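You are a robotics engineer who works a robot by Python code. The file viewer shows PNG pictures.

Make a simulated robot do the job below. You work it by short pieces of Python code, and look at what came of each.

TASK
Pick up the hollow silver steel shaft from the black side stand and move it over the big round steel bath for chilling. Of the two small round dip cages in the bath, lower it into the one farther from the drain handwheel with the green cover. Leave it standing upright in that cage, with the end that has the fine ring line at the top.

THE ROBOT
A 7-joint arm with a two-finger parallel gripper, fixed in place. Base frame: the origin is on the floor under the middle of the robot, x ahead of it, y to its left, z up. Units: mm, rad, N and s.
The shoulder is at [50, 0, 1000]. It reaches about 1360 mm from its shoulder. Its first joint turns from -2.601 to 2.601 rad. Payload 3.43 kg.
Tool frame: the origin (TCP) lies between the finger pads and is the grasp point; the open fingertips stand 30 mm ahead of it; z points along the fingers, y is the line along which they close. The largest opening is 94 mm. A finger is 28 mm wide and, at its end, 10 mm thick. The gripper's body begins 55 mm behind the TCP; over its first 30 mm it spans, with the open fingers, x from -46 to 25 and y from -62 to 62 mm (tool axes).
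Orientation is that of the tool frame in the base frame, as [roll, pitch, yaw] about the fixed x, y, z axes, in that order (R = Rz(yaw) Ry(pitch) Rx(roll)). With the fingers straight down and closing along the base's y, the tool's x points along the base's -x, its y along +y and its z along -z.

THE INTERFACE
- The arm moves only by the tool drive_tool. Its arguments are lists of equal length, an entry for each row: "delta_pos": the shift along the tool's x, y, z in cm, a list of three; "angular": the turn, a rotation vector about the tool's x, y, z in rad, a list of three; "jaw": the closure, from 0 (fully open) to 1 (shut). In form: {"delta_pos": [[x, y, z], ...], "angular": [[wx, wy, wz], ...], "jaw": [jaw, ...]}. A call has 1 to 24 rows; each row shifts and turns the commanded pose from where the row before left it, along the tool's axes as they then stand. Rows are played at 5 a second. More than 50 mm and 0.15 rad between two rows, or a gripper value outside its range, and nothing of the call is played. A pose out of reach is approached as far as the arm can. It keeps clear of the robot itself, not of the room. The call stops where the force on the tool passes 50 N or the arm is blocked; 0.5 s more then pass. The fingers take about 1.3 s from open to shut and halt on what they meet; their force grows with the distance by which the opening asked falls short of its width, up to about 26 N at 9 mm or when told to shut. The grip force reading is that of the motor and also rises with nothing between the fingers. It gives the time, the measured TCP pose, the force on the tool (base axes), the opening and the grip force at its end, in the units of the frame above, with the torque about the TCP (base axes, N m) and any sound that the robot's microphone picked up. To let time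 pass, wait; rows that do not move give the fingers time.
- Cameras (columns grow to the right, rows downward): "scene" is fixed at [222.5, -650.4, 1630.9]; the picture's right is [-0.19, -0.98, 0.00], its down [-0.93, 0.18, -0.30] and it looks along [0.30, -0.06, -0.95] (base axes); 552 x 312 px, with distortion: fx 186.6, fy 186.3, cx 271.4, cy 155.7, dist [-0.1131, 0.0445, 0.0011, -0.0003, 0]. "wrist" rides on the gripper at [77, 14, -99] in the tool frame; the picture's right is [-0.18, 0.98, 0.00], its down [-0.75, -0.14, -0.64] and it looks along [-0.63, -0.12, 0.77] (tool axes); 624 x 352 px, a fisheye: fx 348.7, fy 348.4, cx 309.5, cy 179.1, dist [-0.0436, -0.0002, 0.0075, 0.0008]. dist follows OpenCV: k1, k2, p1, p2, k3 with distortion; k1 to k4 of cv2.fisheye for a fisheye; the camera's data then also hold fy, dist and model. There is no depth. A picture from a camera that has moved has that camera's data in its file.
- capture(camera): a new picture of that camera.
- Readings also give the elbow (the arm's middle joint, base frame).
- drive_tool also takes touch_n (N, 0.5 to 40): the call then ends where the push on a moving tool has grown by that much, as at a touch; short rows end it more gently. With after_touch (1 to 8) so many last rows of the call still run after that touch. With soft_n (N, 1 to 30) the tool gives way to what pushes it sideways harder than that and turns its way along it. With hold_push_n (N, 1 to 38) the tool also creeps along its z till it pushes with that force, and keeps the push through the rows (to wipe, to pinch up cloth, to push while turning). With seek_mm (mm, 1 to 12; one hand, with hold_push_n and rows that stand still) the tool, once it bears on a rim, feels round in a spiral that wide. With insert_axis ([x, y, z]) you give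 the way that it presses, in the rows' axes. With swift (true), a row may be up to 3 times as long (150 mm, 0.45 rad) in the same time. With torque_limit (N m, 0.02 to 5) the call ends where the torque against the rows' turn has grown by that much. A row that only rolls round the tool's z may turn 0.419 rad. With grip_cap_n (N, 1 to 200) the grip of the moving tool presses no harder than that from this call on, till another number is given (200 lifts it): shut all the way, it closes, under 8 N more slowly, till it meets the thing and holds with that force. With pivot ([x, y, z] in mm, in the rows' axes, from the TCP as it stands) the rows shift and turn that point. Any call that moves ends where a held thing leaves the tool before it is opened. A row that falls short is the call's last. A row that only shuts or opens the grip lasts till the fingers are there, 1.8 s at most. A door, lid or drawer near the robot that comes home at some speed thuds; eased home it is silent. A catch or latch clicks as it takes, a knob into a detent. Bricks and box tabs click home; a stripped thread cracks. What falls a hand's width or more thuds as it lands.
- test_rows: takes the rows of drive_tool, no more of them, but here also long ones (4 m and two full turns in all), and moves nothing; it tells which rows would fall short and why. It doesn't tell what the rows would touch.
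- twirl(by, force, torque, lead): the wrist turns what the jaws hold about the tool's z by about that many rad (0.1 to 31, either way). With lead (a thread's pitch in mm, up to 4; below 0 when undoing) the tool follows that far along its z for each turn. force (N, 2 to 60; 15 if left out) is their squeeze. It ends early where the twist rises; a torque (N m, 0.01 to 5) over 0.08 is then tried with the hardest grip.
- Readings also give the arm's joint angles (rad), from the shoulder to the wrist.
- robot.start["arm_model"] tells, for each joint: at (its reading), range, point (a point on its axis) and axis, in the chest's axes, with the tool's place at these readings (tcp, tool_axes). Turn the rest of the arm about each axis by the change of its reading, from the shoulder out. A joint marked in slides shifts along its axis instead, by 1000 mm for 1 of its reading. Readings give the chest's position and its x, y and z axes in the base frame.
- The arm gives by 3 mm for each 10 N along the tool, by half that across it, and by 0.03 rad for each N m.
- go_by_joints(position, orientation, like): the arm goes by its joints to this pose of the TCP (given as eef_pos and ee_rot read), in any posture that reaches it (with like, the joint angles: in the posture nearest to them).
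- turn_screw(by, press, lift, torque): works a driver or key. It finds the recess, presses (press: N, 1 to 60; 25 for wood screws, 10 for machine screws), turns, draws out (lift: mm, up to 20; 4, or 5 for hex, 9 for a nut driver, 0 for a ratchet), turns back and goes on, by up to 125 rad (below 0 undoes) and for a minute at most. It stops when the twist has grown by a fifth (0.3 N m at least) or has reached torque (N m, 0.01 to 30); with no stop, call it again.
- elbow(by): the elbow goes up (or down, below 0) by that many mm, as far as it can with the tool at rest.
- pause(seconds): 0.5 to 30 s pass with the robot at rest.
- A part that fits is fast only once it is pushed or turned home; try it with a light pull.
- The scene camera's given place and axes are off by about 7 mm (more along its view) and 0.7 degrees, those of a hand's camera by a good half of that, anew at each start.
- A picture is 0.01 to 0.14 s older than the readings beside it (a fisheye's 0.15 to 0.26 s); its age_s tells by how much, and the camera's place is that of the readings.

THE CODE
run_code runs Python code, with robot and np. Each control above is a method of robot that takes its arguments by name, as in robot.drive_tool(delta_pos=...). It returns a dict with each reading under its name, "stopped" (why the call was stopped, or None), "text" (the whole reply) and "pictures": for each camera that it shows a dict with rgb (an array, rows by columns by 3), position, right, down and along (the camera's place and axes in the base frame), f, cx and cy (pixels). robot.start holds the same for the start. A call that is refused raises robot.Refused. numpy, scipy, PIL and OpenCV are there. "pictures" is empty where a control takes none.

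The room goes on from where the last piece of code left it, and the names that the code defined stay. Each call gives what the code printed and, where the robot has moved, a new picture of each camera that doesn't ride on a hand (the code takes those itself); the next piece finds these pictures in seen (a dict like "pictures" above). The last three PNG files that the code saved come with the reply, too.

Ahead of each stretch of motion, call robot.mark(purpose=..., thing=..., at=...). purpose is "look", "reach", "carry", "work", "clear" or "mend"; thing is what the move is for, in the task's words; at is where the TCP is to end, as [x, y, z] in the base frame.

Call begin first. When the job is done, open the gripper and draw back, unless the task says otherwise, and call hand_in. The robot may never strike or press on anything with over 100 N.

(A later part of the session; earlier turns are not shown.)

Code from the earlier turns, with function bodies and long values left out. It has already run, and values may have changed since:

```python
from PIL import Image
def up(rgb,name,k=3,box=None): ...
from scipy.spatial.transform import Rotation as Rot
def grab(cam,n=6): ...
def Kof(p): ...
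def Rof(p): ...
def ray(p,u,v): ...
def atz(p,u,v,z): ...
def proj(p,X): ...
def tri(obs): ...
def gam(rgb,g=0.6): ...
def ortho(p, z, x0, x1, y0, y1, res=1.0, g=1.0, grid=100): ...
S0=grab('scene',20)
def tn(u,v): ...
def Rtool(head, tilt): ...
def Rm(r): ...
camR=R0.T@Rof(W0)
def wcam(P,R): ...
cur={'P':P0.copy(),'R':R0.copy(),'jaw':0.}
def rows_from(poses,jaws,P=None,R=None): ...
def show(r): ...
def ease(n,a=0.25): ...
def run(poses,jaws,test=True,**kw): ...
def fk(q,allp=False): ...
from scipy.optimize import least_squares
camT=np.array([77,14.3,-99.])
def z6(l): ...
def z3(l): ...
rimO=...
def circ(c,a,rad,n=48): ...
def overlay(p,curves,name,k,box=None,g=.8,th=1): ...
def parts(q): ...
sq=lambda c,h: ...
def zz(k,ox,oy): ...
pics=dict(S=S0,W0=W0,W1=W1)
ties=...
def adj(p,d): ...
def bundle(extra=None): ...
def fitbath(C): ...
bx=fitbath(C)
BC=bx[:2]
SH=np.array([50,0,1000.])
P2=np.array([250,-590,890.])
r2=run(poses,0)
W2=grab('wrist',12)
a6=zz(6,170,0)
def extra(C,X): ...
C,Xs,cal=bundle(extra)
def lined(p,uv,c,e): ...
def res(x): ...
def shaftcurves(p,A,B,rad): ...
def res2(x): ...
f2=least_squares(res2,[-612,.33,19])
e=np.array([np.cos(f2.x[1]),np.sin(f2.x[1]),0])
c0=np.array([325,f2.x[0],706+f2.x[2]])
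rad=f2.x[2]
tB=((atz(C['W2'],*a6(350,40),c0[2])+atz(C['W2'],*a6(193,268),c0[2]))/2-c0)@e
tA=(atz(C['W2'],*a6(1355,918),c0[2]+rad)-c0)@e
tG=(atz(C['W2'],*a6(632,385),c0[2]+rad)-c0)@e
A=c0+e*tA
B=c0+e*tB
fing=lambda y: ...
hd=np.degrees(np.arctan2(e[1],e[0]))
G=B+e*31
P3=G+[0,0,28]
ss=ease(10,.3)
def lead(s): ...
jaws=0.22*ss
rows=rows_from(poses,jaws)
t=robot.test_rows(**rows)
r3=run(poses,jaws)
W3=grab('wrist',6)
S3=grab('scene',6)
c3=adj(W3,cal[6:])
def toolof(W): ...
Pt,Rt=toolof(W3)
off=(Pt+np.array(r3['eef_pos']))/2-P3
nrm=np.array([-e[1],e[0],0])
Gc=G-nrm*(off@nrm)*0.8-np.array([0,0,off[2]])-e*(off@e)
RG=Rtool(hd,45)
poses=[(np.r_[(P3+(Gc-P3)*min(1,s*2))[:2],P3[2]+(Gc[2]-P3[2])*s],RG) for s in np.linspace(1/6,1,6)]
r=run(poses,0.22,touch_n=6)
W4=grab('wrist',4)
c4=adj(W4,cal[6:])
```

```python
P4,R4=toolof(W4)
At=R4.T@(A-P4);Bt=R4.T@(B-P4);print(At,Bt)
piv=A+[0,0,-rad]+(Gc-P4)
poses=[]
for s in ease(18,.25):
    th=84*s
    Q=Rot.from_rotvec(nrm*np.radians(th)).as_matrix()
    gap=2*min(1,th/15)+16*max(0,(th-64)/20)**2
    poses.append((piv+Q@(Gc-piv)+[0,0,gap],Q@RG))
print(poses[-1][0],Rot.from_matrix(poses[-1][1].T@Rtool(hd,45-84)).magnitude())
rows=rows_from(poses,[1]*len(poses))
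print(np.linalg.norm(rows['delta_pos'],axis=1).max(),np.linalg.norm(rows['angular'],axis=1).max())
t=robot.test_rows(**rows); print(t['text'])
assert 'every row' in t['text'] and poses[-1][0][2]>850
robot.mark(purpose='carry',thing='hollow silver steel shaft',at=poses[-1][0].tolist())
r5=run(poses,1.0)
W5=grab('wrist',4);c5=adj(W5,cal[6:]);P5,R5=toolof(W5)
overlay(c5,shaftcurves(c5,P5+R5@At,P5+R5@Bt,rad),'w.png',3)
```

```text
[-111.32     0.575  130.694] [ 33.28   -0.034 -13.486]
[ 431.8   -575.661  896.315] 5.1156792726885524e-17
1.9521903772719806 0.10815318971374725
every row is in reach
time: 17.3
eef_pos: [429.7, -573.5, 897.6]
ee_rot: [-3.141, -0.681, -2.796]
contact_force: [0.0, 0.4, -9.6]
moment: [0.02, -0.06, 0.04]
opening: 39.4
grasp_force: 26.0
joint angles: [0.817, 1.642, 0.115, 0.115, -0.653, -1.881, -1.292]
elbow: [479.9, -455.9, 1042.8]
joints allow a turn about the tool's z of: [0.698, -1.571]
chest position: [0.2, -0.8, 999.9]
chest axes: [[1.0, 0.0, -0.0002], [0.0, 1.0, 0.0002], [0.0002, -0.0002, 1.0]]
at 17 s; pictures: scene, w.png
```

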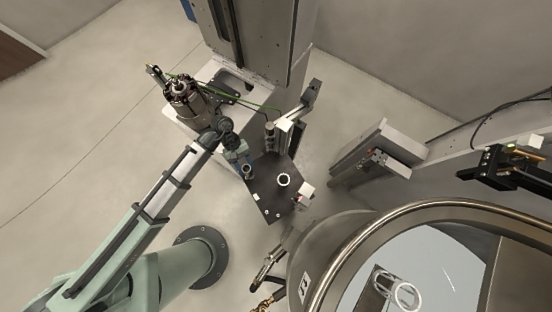

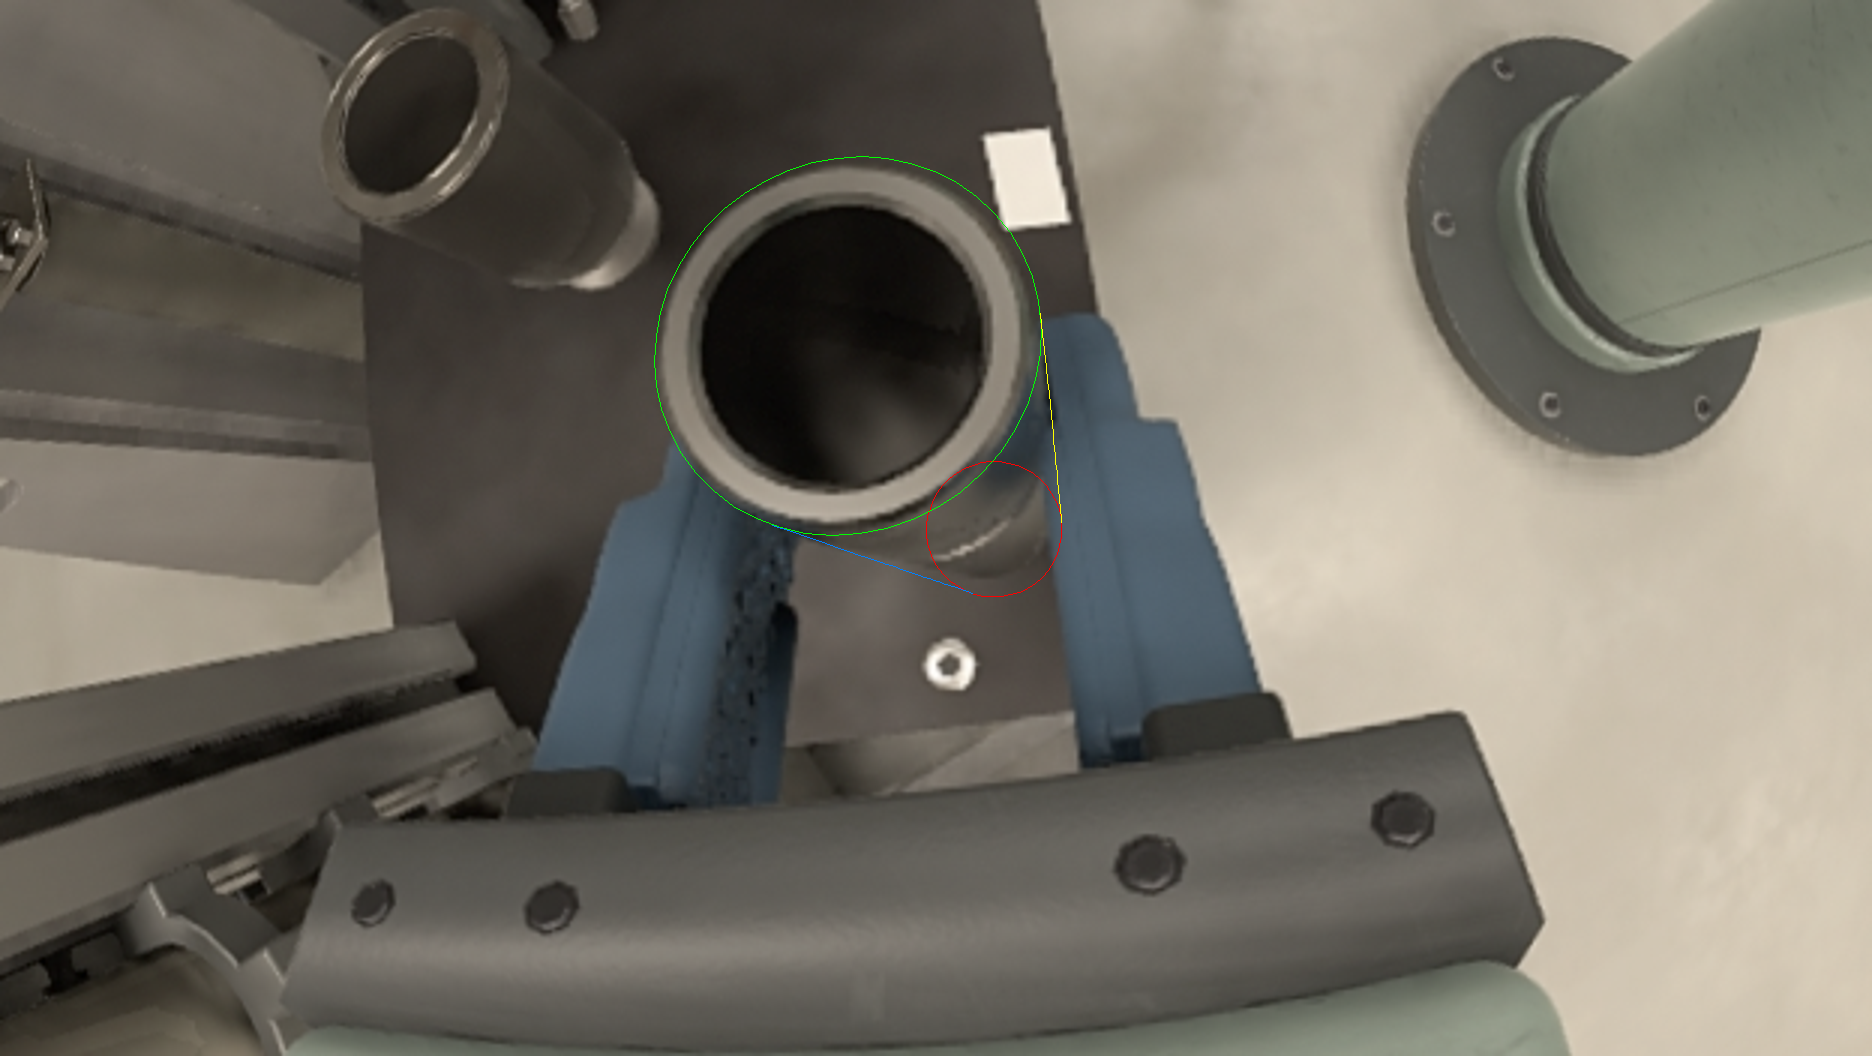

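```python
def bez(Ps,s):
    Ps=[np.array(p,float) for p in Ps]
    while len(Ps)>1: Ps=[a*(1-s)+b*s for a,b in zip(Ps[:-1],Ps[1:])]
    return Ps[0]
def info(P,R):
    w=P-200*R[:,2];a=w-SH;L=np.linalg.norm(a);a/=L;bot=P+R@At;cam=P+R@camT
    return dict(P=P.round().tolist(),L=round(L),E=round(np.degrees(np.arcsin(a[2])),1),j6=round(np.degrees(np.arccos(a@R[:,2]))),botz=round(bot[2]),dBath=round(np.linalg.norm(bot[:2]-BC)),dCup=round(np.linalg.norm(bot[:2]-[355,-722])),dSc=round(min(np.linalg.norm(w-S0['position']),np.linalg.norm(cam-S0['position']))))
Pc=cur['P'].copy();P6=np.array([135,-665,1400.])
poses=[(bez([Pc,Pc+[0,0,170],[230,-630,1280],P6],s),Rtool(hd+(88-hd)*(1-(1-s)**2.2),-39-4*min(1,s*4))) for s in ease(22,.3)]
for p in poses: print(info(*p))
rows=rows_from(poses,[1]*len(poses))
print(np.linalg.norm(rows['delta_pos'],axis=1).max(),np.linalg.norm(rows['angular'],axis=1).max())
t=robot.test_rows(**rows); print(t['text'])
```

```text
{'P': [432.0, -576.0, 899.0], 'L': 731, 'E': np.float64(4.2), 'j6': 107, 'botz': 727, 'dBath': 727, 'dCup': 169, 'dSc': 647}
{'P': [432.0, -576.0, 906.0], 'L': 728, 'E': np.float64(4.8), 'j6': 107, 'botz': 735, 'dBath': 726, 'dCup': 168, 'dSc': 640}
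{'P': [431.0, -576.0, 919.0], 'L': 721, 'E': np.float64(5.8), 'j6': 105, 'botz': 747, 'dBath': 724, 'dCup': 167, 'dSc': 628}
{'P': [428.0, -577.0, 937.0], 'L': 712, 'E': np.float64(7.2), 'j6': 104, 'botz': 765, 'dBath': 720, 'dCup': 163, 'dSc': 610}
{'P': [423.0, -578.0, 961.0], 'L': 700, 'E': np.float64(9.2), 'j6': 101, 'botz': 789, 'dBath': 713, 'dCup': 158, 'dSc': 586}
{'P': [415.0, -580.0, 990.0], 'L': 686, 'E': np.float64(11.7), 'j6': 99, 'botz': 818, 'dBath': 702, 'dCup': 150, 'dSc': 556}
{'P': [401.0, -584.0, 1025.0], 'L': 670, 'E': np.float64(14.8), 'j6': 95, 'botz': 853, 'dBath': 686, 'dCup': 139, 'dSc': 519}
{'P': [384.0, -589.0, 1060.0], 'L': 658, 'E': np.float64(18.3), 'j6': 92, 'botz': 889, 'dBath': 669, 'dCup': 129, 'dSc': 478}
{'P': [364.0, -594.0, 1096.0], 'L': 650, 'E': np.float64(21.9), 'j6': 90, 'botz': 925, 'dBath': 650, 'dCup': 121, 'dSc': 437}
{'P': [343.0, -600.0, 1132.0], 'L': 647, 'E': np.float64(25.4), 'j6': 89, 'botz': 960, 'dBath': 629, 'dCup': 116, 'dSc': 396}
{'P': [319.0, -607.0, 1167.0], 'L': 648, 'E': np.float64(28.9), 'j6': 88, 'botz': 995, 'dBath': 606, 'dCup': 114, 'dSc': 355}
{'P': [294.0, -614.0, 1201.0], 'L': 654, 'E': np.float64(32.1), 'j6': 88, 'botz': 1030, 'dBath': 582, 'dCup': 118, 'dSc': 314}
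{'P': [269.0, -622.0, 1235.0], 'L': 664, 'E': np.float64(35.0), 'j6': 88, 'botz': 1064, 'dBath': 557, 'dCup': 128, 'dSc': 276}
{'P': [243.0, -630.0, 1268.0], 'L': 678, 'E': np.float64(37.6), 'j6': 89, 'botz': 1096, 'dBath': 533, 'dCup': 142, 'dSc': 241}
{'P': [218.0, -637.0, 1299.0], 'L': 694, 'E': np.float64(39.9), 'j6': 90, 'botz': 1127, 'dBath': 508, 'dCup': 158, 'dSc': 209}
{'P': [194.0, -645.0, 1328.0], 'L': 712, 'E': np.float64(41.8), 'j6': 91, 'botz': 1157, 'dBath': 485, 'dCup': 177, 'dSc': 183}
{'P': [174.0, -651.0, 1352.0], 'L': 728, 'E': np.float64(43.1), 'j6': 91, 'botz': 1180, 'dBath': 466, 'dCup': 192, 'dSc': 167}
{'P': [159.0, -656.0, 1370.0], 'L': 742, 'E': np.float64(44.1), 'j6': 92, 'botz': 1199, 'dBath': 452, 'dCup': 205, 'dSc': 156}
{'P': [148.0, -660.0, 1384.0], 'L': 752, 'E': np.float64(44.8), 'j6': 93, 'botz': 1212, 'dBath': 441, 'dCup': 215, 'dSc': 151}
{'P': [141.0, -663.0, 1393.0], 'L': 760, 'E': np.float64(45.2), 'j6': 93, 'botz': 1221, 'dBath': 434, 'dCup': 221, 'dSc': 148}
{'P': [136.0, -664.0, 1398.0], 'L': 764, 'E': np.float64(45.5), 'j6': 93, 'botz': 1227, 'dBath': 430, 'dCup': 225, 'dSc': 147}
{'P': [135.0, -665.0, 1400.0], 'L': 765, 'E': np.float64(45.5), 'j6': 93, 'botz': 1228, 'dBath': 428, 'dCup': 226, 'dSc': 147}
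4.3092199628640335 0.12741025780734402
every row is in reach
at 17 s; pictures: scene
```

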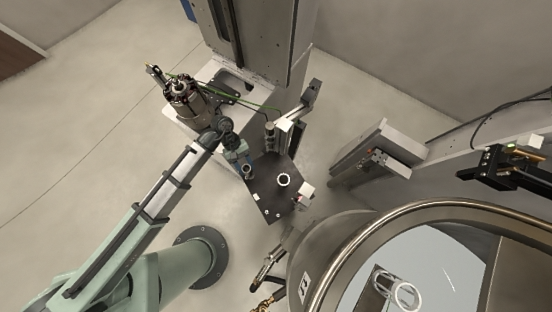

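```python
robot.mark(purpose='carry',thing='hollow silver steel shaft',at=P6.tolist())
r6=run(poses,1.0)
W6=grab('wrist',8);S6=grab('scene',6);c6=adj(W6,cal[6:]);Pt,Rt=toolof(W6)
overlay(c6,shaftcurves(c6,Pt+Rt@At,Pt+Rt@Bt,rad)+[circ([*BC,bx[2]],[0,0,1],bx[3],200),circ([*BC,bx[2]],[0,0,1],bx[4],200)],'w.png',3)
overlay(adj(S6,cal[:6]),shaftcurves(C['S'],Pt+Rt@At,Pt+Rt@Bt,rad),'s.png',3)
```

```text
time: 22.1
eef_pos: [134.7, -664.3, 1401.7]
ee_rot: [-3.139, -0.748, -1.613]
contact_force: [0.3, 0.3, -9.7]
moment: [0.17, -0.07, -0.02]
opening: 39.4
grasp_force: 25.7
joint angles: [1.401, 2.368, 0.133, 0.133, -0.141, -1.632, -2.995]
elbow: [128.5, -458.2, 1476.9]
joints allow a turn about the tool's z of: [5.934, 0.0]
chest position: [-0.0, -0.8, 999.9]
chest axes: [[1.0, 0.0, 0.0], [0.0, 1.0, 0.0002], [0.0, -0.0002, 1.0]]
at 22 s; pictures: scene, w.png, s.png
```

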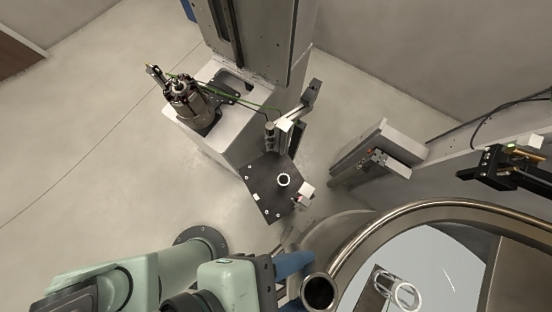

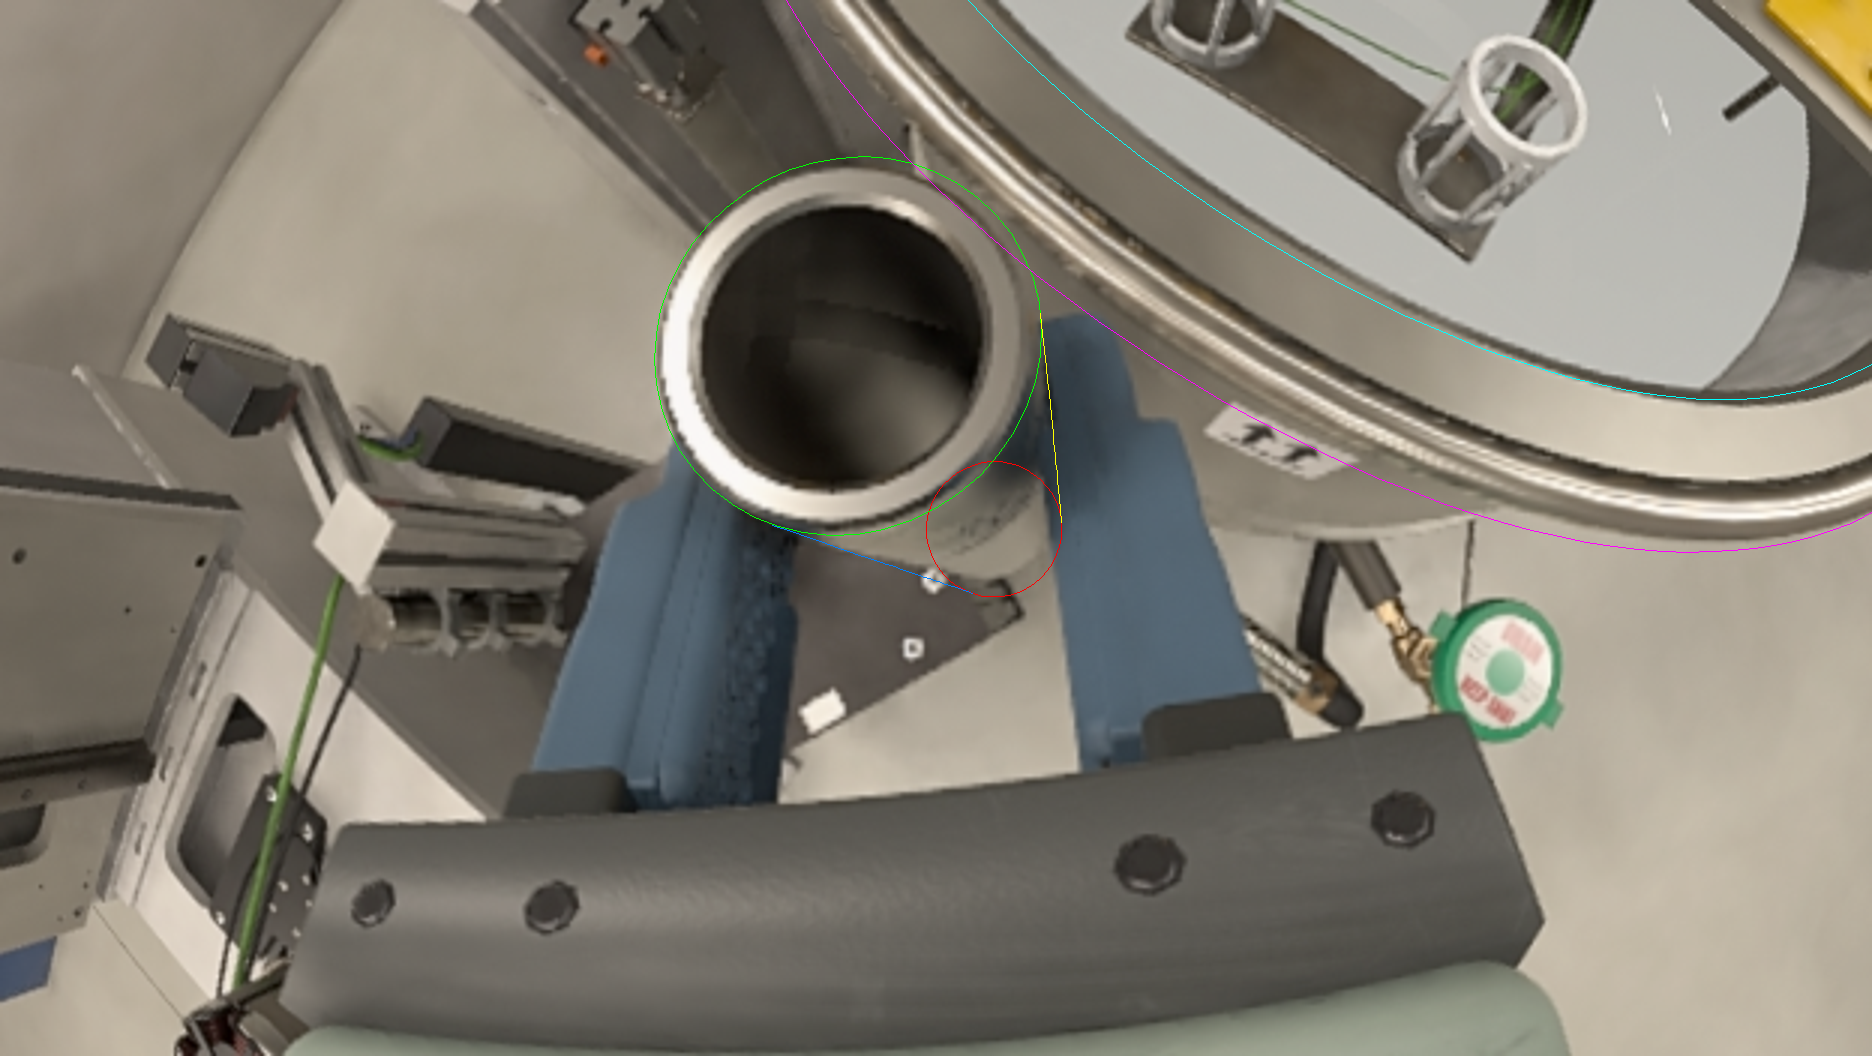

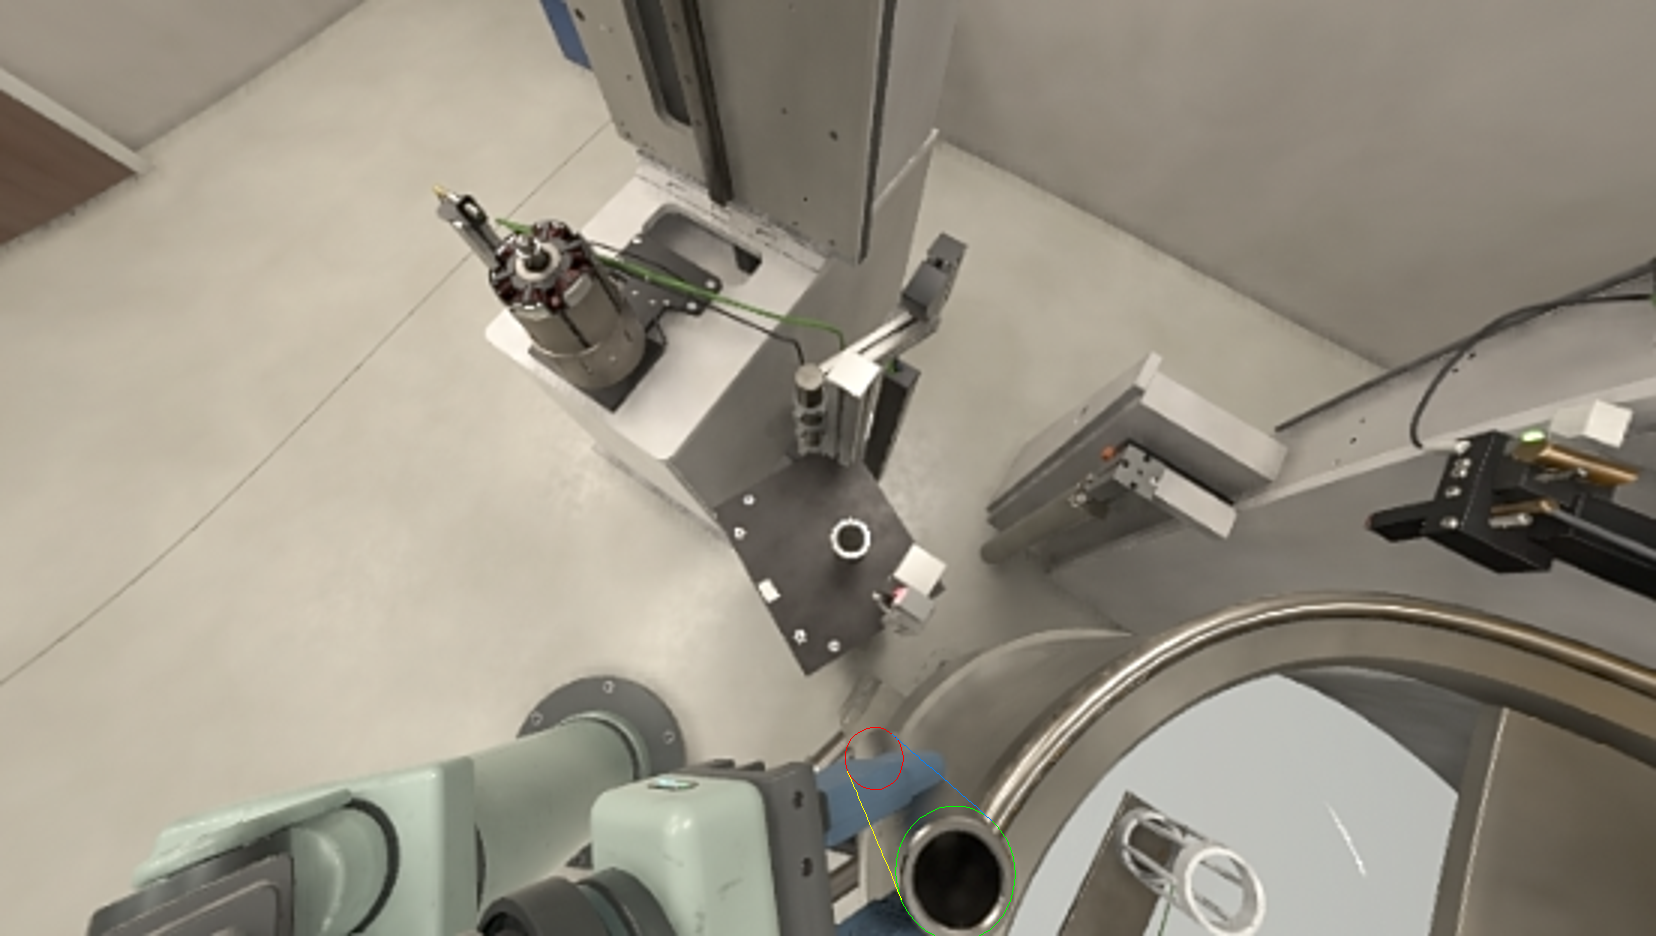

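```python
pics['W6']=W6; pics['W3']=W3; pics['W5']=W5
q3=zz(3,0,0);c12=zz(12,345,252)
ties['screwB1']+= [('W6',*q3(912,648)),('W3',*q3(970,17))]
ties['screwB2']+= [('W6',*q3(934,580))]
ties['block']+= [('W6',*q3(822,710)),('W5',*q3(1026,178))]
ties['screwA2']+= [('W5',*q3(950,664))]
ties['screwA1']+= [('W3',*q3(1048,367))]
ties['cup']+= [('W5',*q3(413,115))]
ties['k1']+=[('W3',*q3(1096,205)),('W5',*q3(1049,127))]
ties['k4']+=[('W3',*q3(1098,261)),('W5',*q3(1070,222))]
ties['k2']+=[('W5',*q3(983,134))]
ties['s1']+=[('W6',*q3(271,794))]
ties['wheel']=[('W1',*q3(243,360)),('W6',*q3(1505,670))]
ties['pcorner']=[('S',*c12(368,135)),('W6',*q3(1125,38))]
ties['lab1']=[('S',310.7,279.8),('W1',203.5,266),('W6',*q3(1228,402))]
ties['lab2']=[('S',305.1,270.5),('W1',204.5,228),('W6',*q3(1204,432))]
C,Xs,cal=bundle(extra)
up(W6['rgb'],'a.png',8,(360,0,560,110))
up(S0['rgb'],'b.png',16,(360,255,430,312))
```

```text
cost 49.16424603386101 [  1.873   0.957 -10.724   0.     -0.01   -0.006] [ 0.462 -0.724 -8.286  0.006  0.01  -0.005]
cornerB [ 174.9 -621.6  704.3] [[-0.1, 0.2], [0.3, 0.0]]
screwB1 [ 235.6 -622.7  702.3] [[0.3, 0.2], [-0.2, -0.4], [0.3, 0.2], [0.9, 0.6], [-0.2, -0.0]]
block [ 318.7 -583.7  701.2] [[-0.1, 0.2], [-0.1, -0.6], [-0.5, 1.4], [0.7, 0.8], [0.5, -0.6]]
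cup [ 360.1 -724.7  826.1] [[0.0, -0.3], [1.4, -0.6], [-0.0, -0.1], [0.2, -0.7]]
post2 [ 290.7 -804.2  878.7] [[0.1, -0.4], [-0.6, -0.0]]
cyl [ 564.8 -702.1  953.3] [[0.0, 0.1], [0.1, 0.0]]
pipe [-227.9 -570.4  463.8] [[0.4, -0.4], [-1.0, 0.0]]
s1 [ 909.2 -569.5  737.7] [[0.1, -0.1], [0.0, -0.1], [0.1, 0.1]]
s2 [1045.5 -433.7  739.2] [[0.1, -0.2], [0.1, -0.1]]
screwB2 [ 210.3 -674.6  702. ] [[0.3, 0.4], [0.2, 0.3], [0.2, 0.2]]
screwA2 [ 478.6 -575.2  701.9] [[-0.0, 0.2], [-1.2, 0.8], [1.0, 0.2]]
screwA1 [ 423.2 -547.3  702.1] [[-0.9, 0.5], [0.2, -0.3], [-0.8, 0.2]]
k1 [ 299.3 -579.1  701.7] [[-0.3, -0.3], [-0.1, 1.0], [-0.2, -0.7], [0.8, -0.4]]
k2 [ 305.8 -600.5  701.3] [[-0.4, -0.9], [-0.4, 0.9], [0.5, -0.5]]
k3 [ 337.3 -586.5  701.5] [[-0.6, -0.8], [-0.4, 0.3]]
k4 [ 331.  -566.2  701.6] [[-0.3, -0.5], [-0.4, 1.3], [-0.3, -0.6], [1.2, -0.6]]
wheel [-259.4 -509.9  696. ] [[0.3, -0.0], [0.2, 0.2]]
pcorner [  31.7 -908.4 1078.2] [[0.1, 0.0], [-0.1, 0.2]]
lab1 [  20.6 -723.4 1052. ] [[-0.1, -0.4], [-0.2, 0.1], [0.6, -0.2]]
lab2 [  23.7 -721.   975.7] [[0.0, 0.2], [-0.5, -0.1], [-0.7, -0.2]]
[array([ 0.6, -1.3]), array([ 0.6, -1.1]), array([-1.7,  1.1]), array([-1.5,  0.1]), array([ 1.1, -0. ])]
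at 22 s; pictures: a.png, b.png
```

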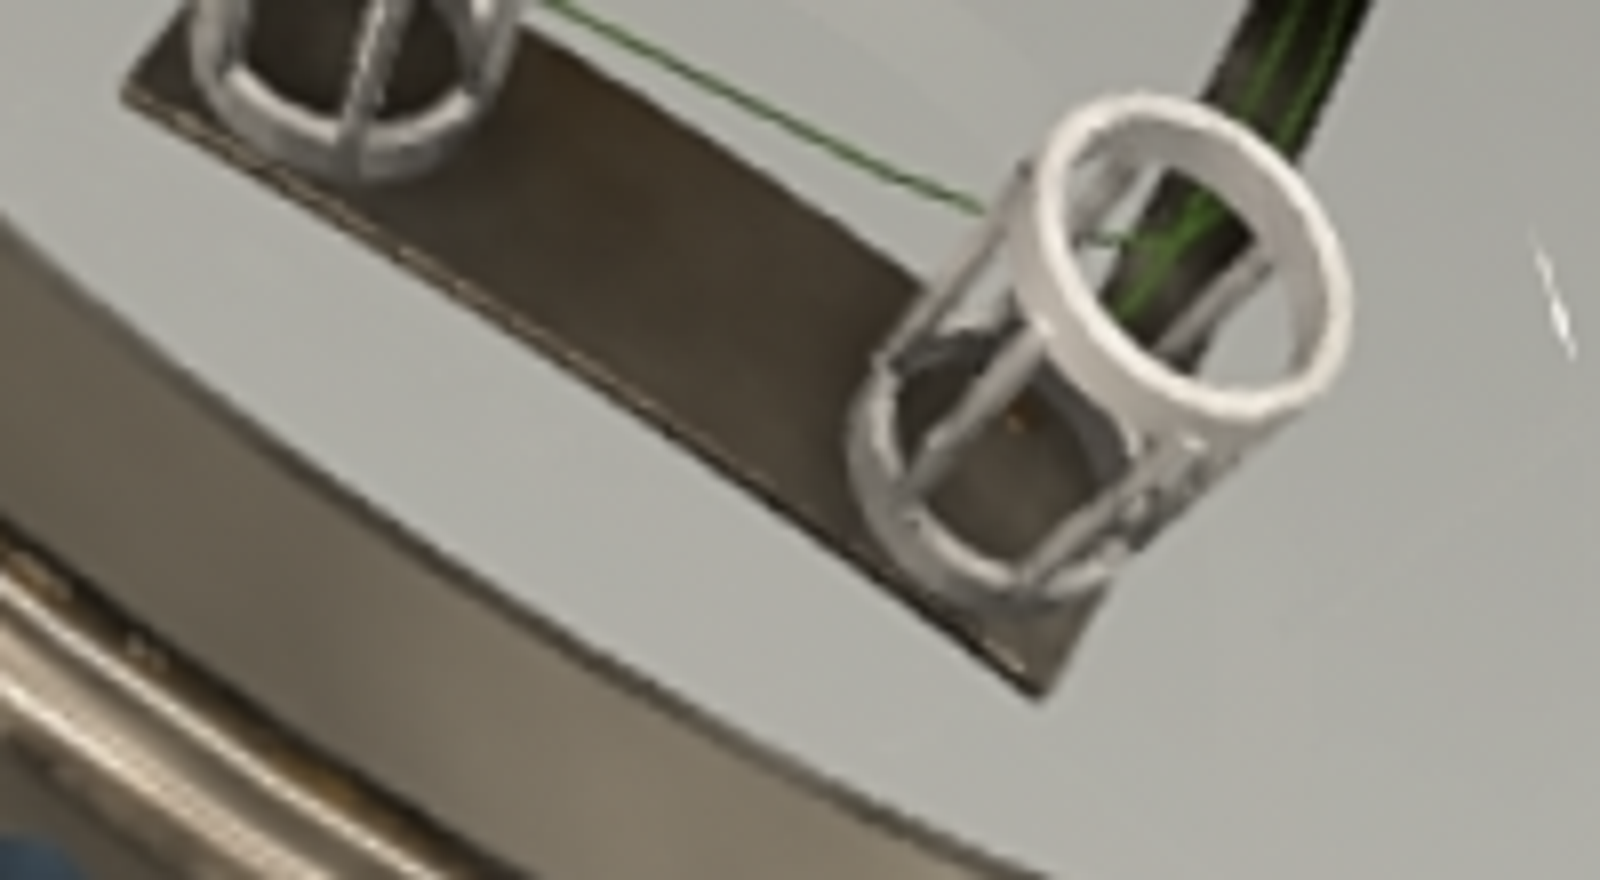

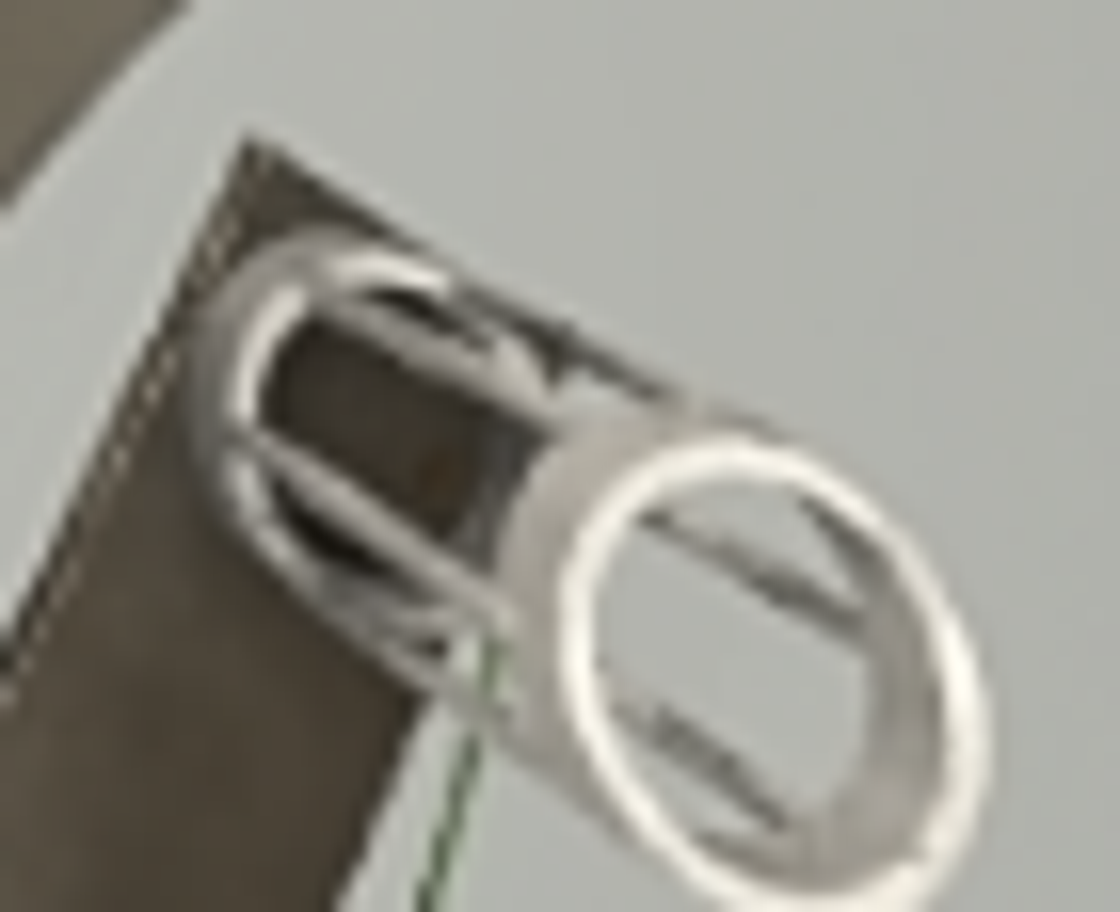

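```python
b16=zz(16,360,255);a8=zz(8,360,0)
c1topS=[b16(*p) for p in [(577,620),(595,535),(655,475),(735,455),(820,480),(900,555),(955,660),(966,750),(942,840),(690,865),(620,775),(588,700)]]
c1lowS=[b16(*p) for p in [(247,400),(262,335),(295,295),(370,265),(430,280),(238,480),(275,545)]]
c1lowW=[a8(*p) for p in [(235,80),(275,112),(320,130),(395,135),(450,108)]]
c1botS=[b16(*p) for p in [(185,390),(205,310),(260,250),(330,225)]]
c1botW=[a8(*p) for p in [(225,125),(290,170),(360,183),(430,168)]]
c2topW=[a8(*p) for p in [(1048,190),(1075,128),(1145,103),(1230,130),(1300,195),(1340,290),(1318,370),(1250,405),(1160,375),(1080,285)]]
def rc(p,L,c,z,r): return [np.linalg.norm(atz(p,u,v,z)[:2]-c)-r for u,v in L]
def res(x):
    return rc(C['S'],c1topS,x[:2],x[2],x[3])+rc(C['S'],c1lowS,x[:2],x[4],x[3])+rc(C['W6'],c1lowW,x[:2],x[4],x[3])+rc(C['S'],c1botS,x[:2],x[5],x[3]+2.5)+rc(C['W6'],c1botW,x[:2],x[5],x[3]+2.5)+rc(C['W6'],c2topW,x[6:8],x[2],x[3])
f=least_squares(res,[-10,-910,1170,27,1090,1080,-150,-780]);print(f.x,f.fun.round(1));cg=f.x
print('to wheel',np.linalg.norm(cg[:2]-Xs['wheel'][:2]),np.linalg.norm(cg[6:8]-Xs['wheel'][:2]))
beadS=z6([(190,715),(250,570),(330,450),(430,330),(540,220),(650,150),(760,105),(900,78),(1030,72),(1200,88)])
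beadW=[q3(*p) for p in [(865,15),(960,130),(1100,258),(1250,362),(1400,440),(1550,490),(1700,510),(1800,500)]]
def res(x): return rc(C['S'],beadS,x[:2],x[2],x[3])+rc(C['W6'],beadW,x[:2],x[2],x[3])
f=least_squares(res,[-175,-975,1210,345]);print(f.x,f.fun.round(1))
rimOW=[q3(*p) for p in [(822,20),(890,115),(1100,305),(1250,402),(1400,472),(1550,520),(1700,538),(1830,520)]]
def res(x): return rc(C['S'],rimO[:9],x[:2],x[2],x[3])+rc(C['W6'],rimOW,x[:2],x[2],x[3])
f=least_squares(res,[-175,-975,1210,345]);print(f.x,f.fun.round(1))
```

```text
[  -5.807 -901.753 1194.79    25.16  1110.996 1098.522 -104.158 -804.528] [-0.2  0.3 -0.1  0.1  0.2 -0.2  0.1 -0.1 -0.2  0.4 -0.5 -0.4 -0.9  0.
  0.2  0.5 -0.   1.7  0.8 -0.2 -0.3 -0.4 -0.1 -0.4  0.1  0.  -0.   0.8
 -0.6 -0.1 -0.   0.3  0.3  0.2  0.1 -0.2 -0.3 -0.  -0.2  0.5  0.  -1. ]
to wheel 466.75165368361434 333.0290617910416
[ -208.078 -1004.681  1188.411   378.651] [ 0.4  1.4 -1.  -2.   0.9  0.6 -0.3 -2.  -1.1  2.9 -1.4 -0.7  0.8  1.7
  1.7  0.4 -1.  -1.3]
[-200.425 -999.575 1185.385  383.238] [ 2.6  1.8 -0.9 -1.3 -0.2  0.8  0.1 -1.3  0.8 -0.1  0.6  0.  -0.1 -1.2
 -1.5 -1.2  1.1]
at 22 s; pictures: none, as the robot has not moved
```

```python
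P7=np.array([72,-808,1418.])
poses=[(bez([P6,P6+[-12,-30,20],P7+[15,35,3],P7],s),Rtool(88-14*(1-(1-s)**2),-43-.4*s)) for s in ease(8,.4)]
for p in poses: print(info(*p))
c=wcam(*poses[-1]);print(proj(c,[[cg[0],cg[1],cg[2]],[cg[6],cg[7],cg[2]]]))
rows=rows_from(poses,[1]*len(poses));t=robot.test_rows(**rows); print(t['text'])
assert 'every row' in t['text']
robot.mark(purpose='carry',thing='hollow silver steel shaft',at=P7.tolist())
r7=run(poses,1.0)
W7=grab('wrist',10);S7=grab('scene',8)
up(W7['rgb'],'w.png',3);up(W7['rgb'],'a.png',6,(320,0,560,200));up(S7['rgb'],'s.png',8,(280,200,480,312))
```

```text
{'P': [134.0, -668.0, 1402.0], 'L': 769, 'E': np.float64(45.5), 'j6': 93, 'botz': 1230, 'dBath': 425, 'dCup': 227, 'dSc': 146}
{'P': [129.0, -679.0, 1407.0], 'L': 780, 'E': np.float64(45.1), 'j6': 93, 'botz': 1235, 'dBath': 414, 'dCup': 230, 'dSc': 146}
{'P': [119.0, -701.0, 1413.0], 'L': 801, 'E': np.float64(44.3), 'j6': 93, 'botz': 1242, 'dBath': 391, 'dCup': 238, 'dSc': 138}
{'P': [105.0, -735.0, 1418.0], 'L': 828, 'E': np.float64(42.9), 'j6': 91, 'botz': 1246, 'dBath': 358, 'dCup': 254, 'dSc': 122}
{'P': [89.0, -769.0, 1419.0], 'L': 854, 'E': np.float64(41.4), 'j6': 90, 'botz': 1248, 'dBath': 325, 'dCup': 274, 'dSc': 119}
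{'P': [79.0, -792.0, 1419.0], 'L': 871, 'E': np.float64(40.4), 'j6': 89, 'botz': 1247, 'dBath': 302, 'dCup': 290, 'dSc': 126}
{'P': [74.0, -804.0, 1418.0], 'L': 880, 'E': np.float64(39.9), 'j6': 89, 'botz': 1247, 'dBath': 291, 'dCup': 299, 'dSc': 132}
{'P': [72.0, -808.0, 1418.0], 'L': 882, 'E': np.float64(39.7), 'j6': 88, 'botz': 1247, 'dBath': 288, 'dCup': 301, 'dSc': 134}
[[367.742  74.747]
 [487.047 121.735]]
every row is in reach
time: 24.0
eef_pos: [69.3, -806.2, 1419.4]
ee_rot: [3.139, -0.758, -1.851]
contact_force: [-0.4, -0.9, -9.7]
moment: [0.19, -0.04, 0.0]
opening: 39.4
grasp_force: 25.6
joint angles: [1.484, 2.267, 0.19, 0.19, -0.251, -1.545, -2.864]
elbow: [103.3, -596.5, 1502.3]
joints allow a turn about the tool's z of: [5.76, 0.0]
chest position: [-0.0, -0.9, 999.9]
chest axes: [[1.0, 0.0, 0.0], [0.0, 1.0, 0.0003], [0.0, -0.0003, 1.0]]
at 24 s; pictures: scene, w.png, a.png, s.png
```

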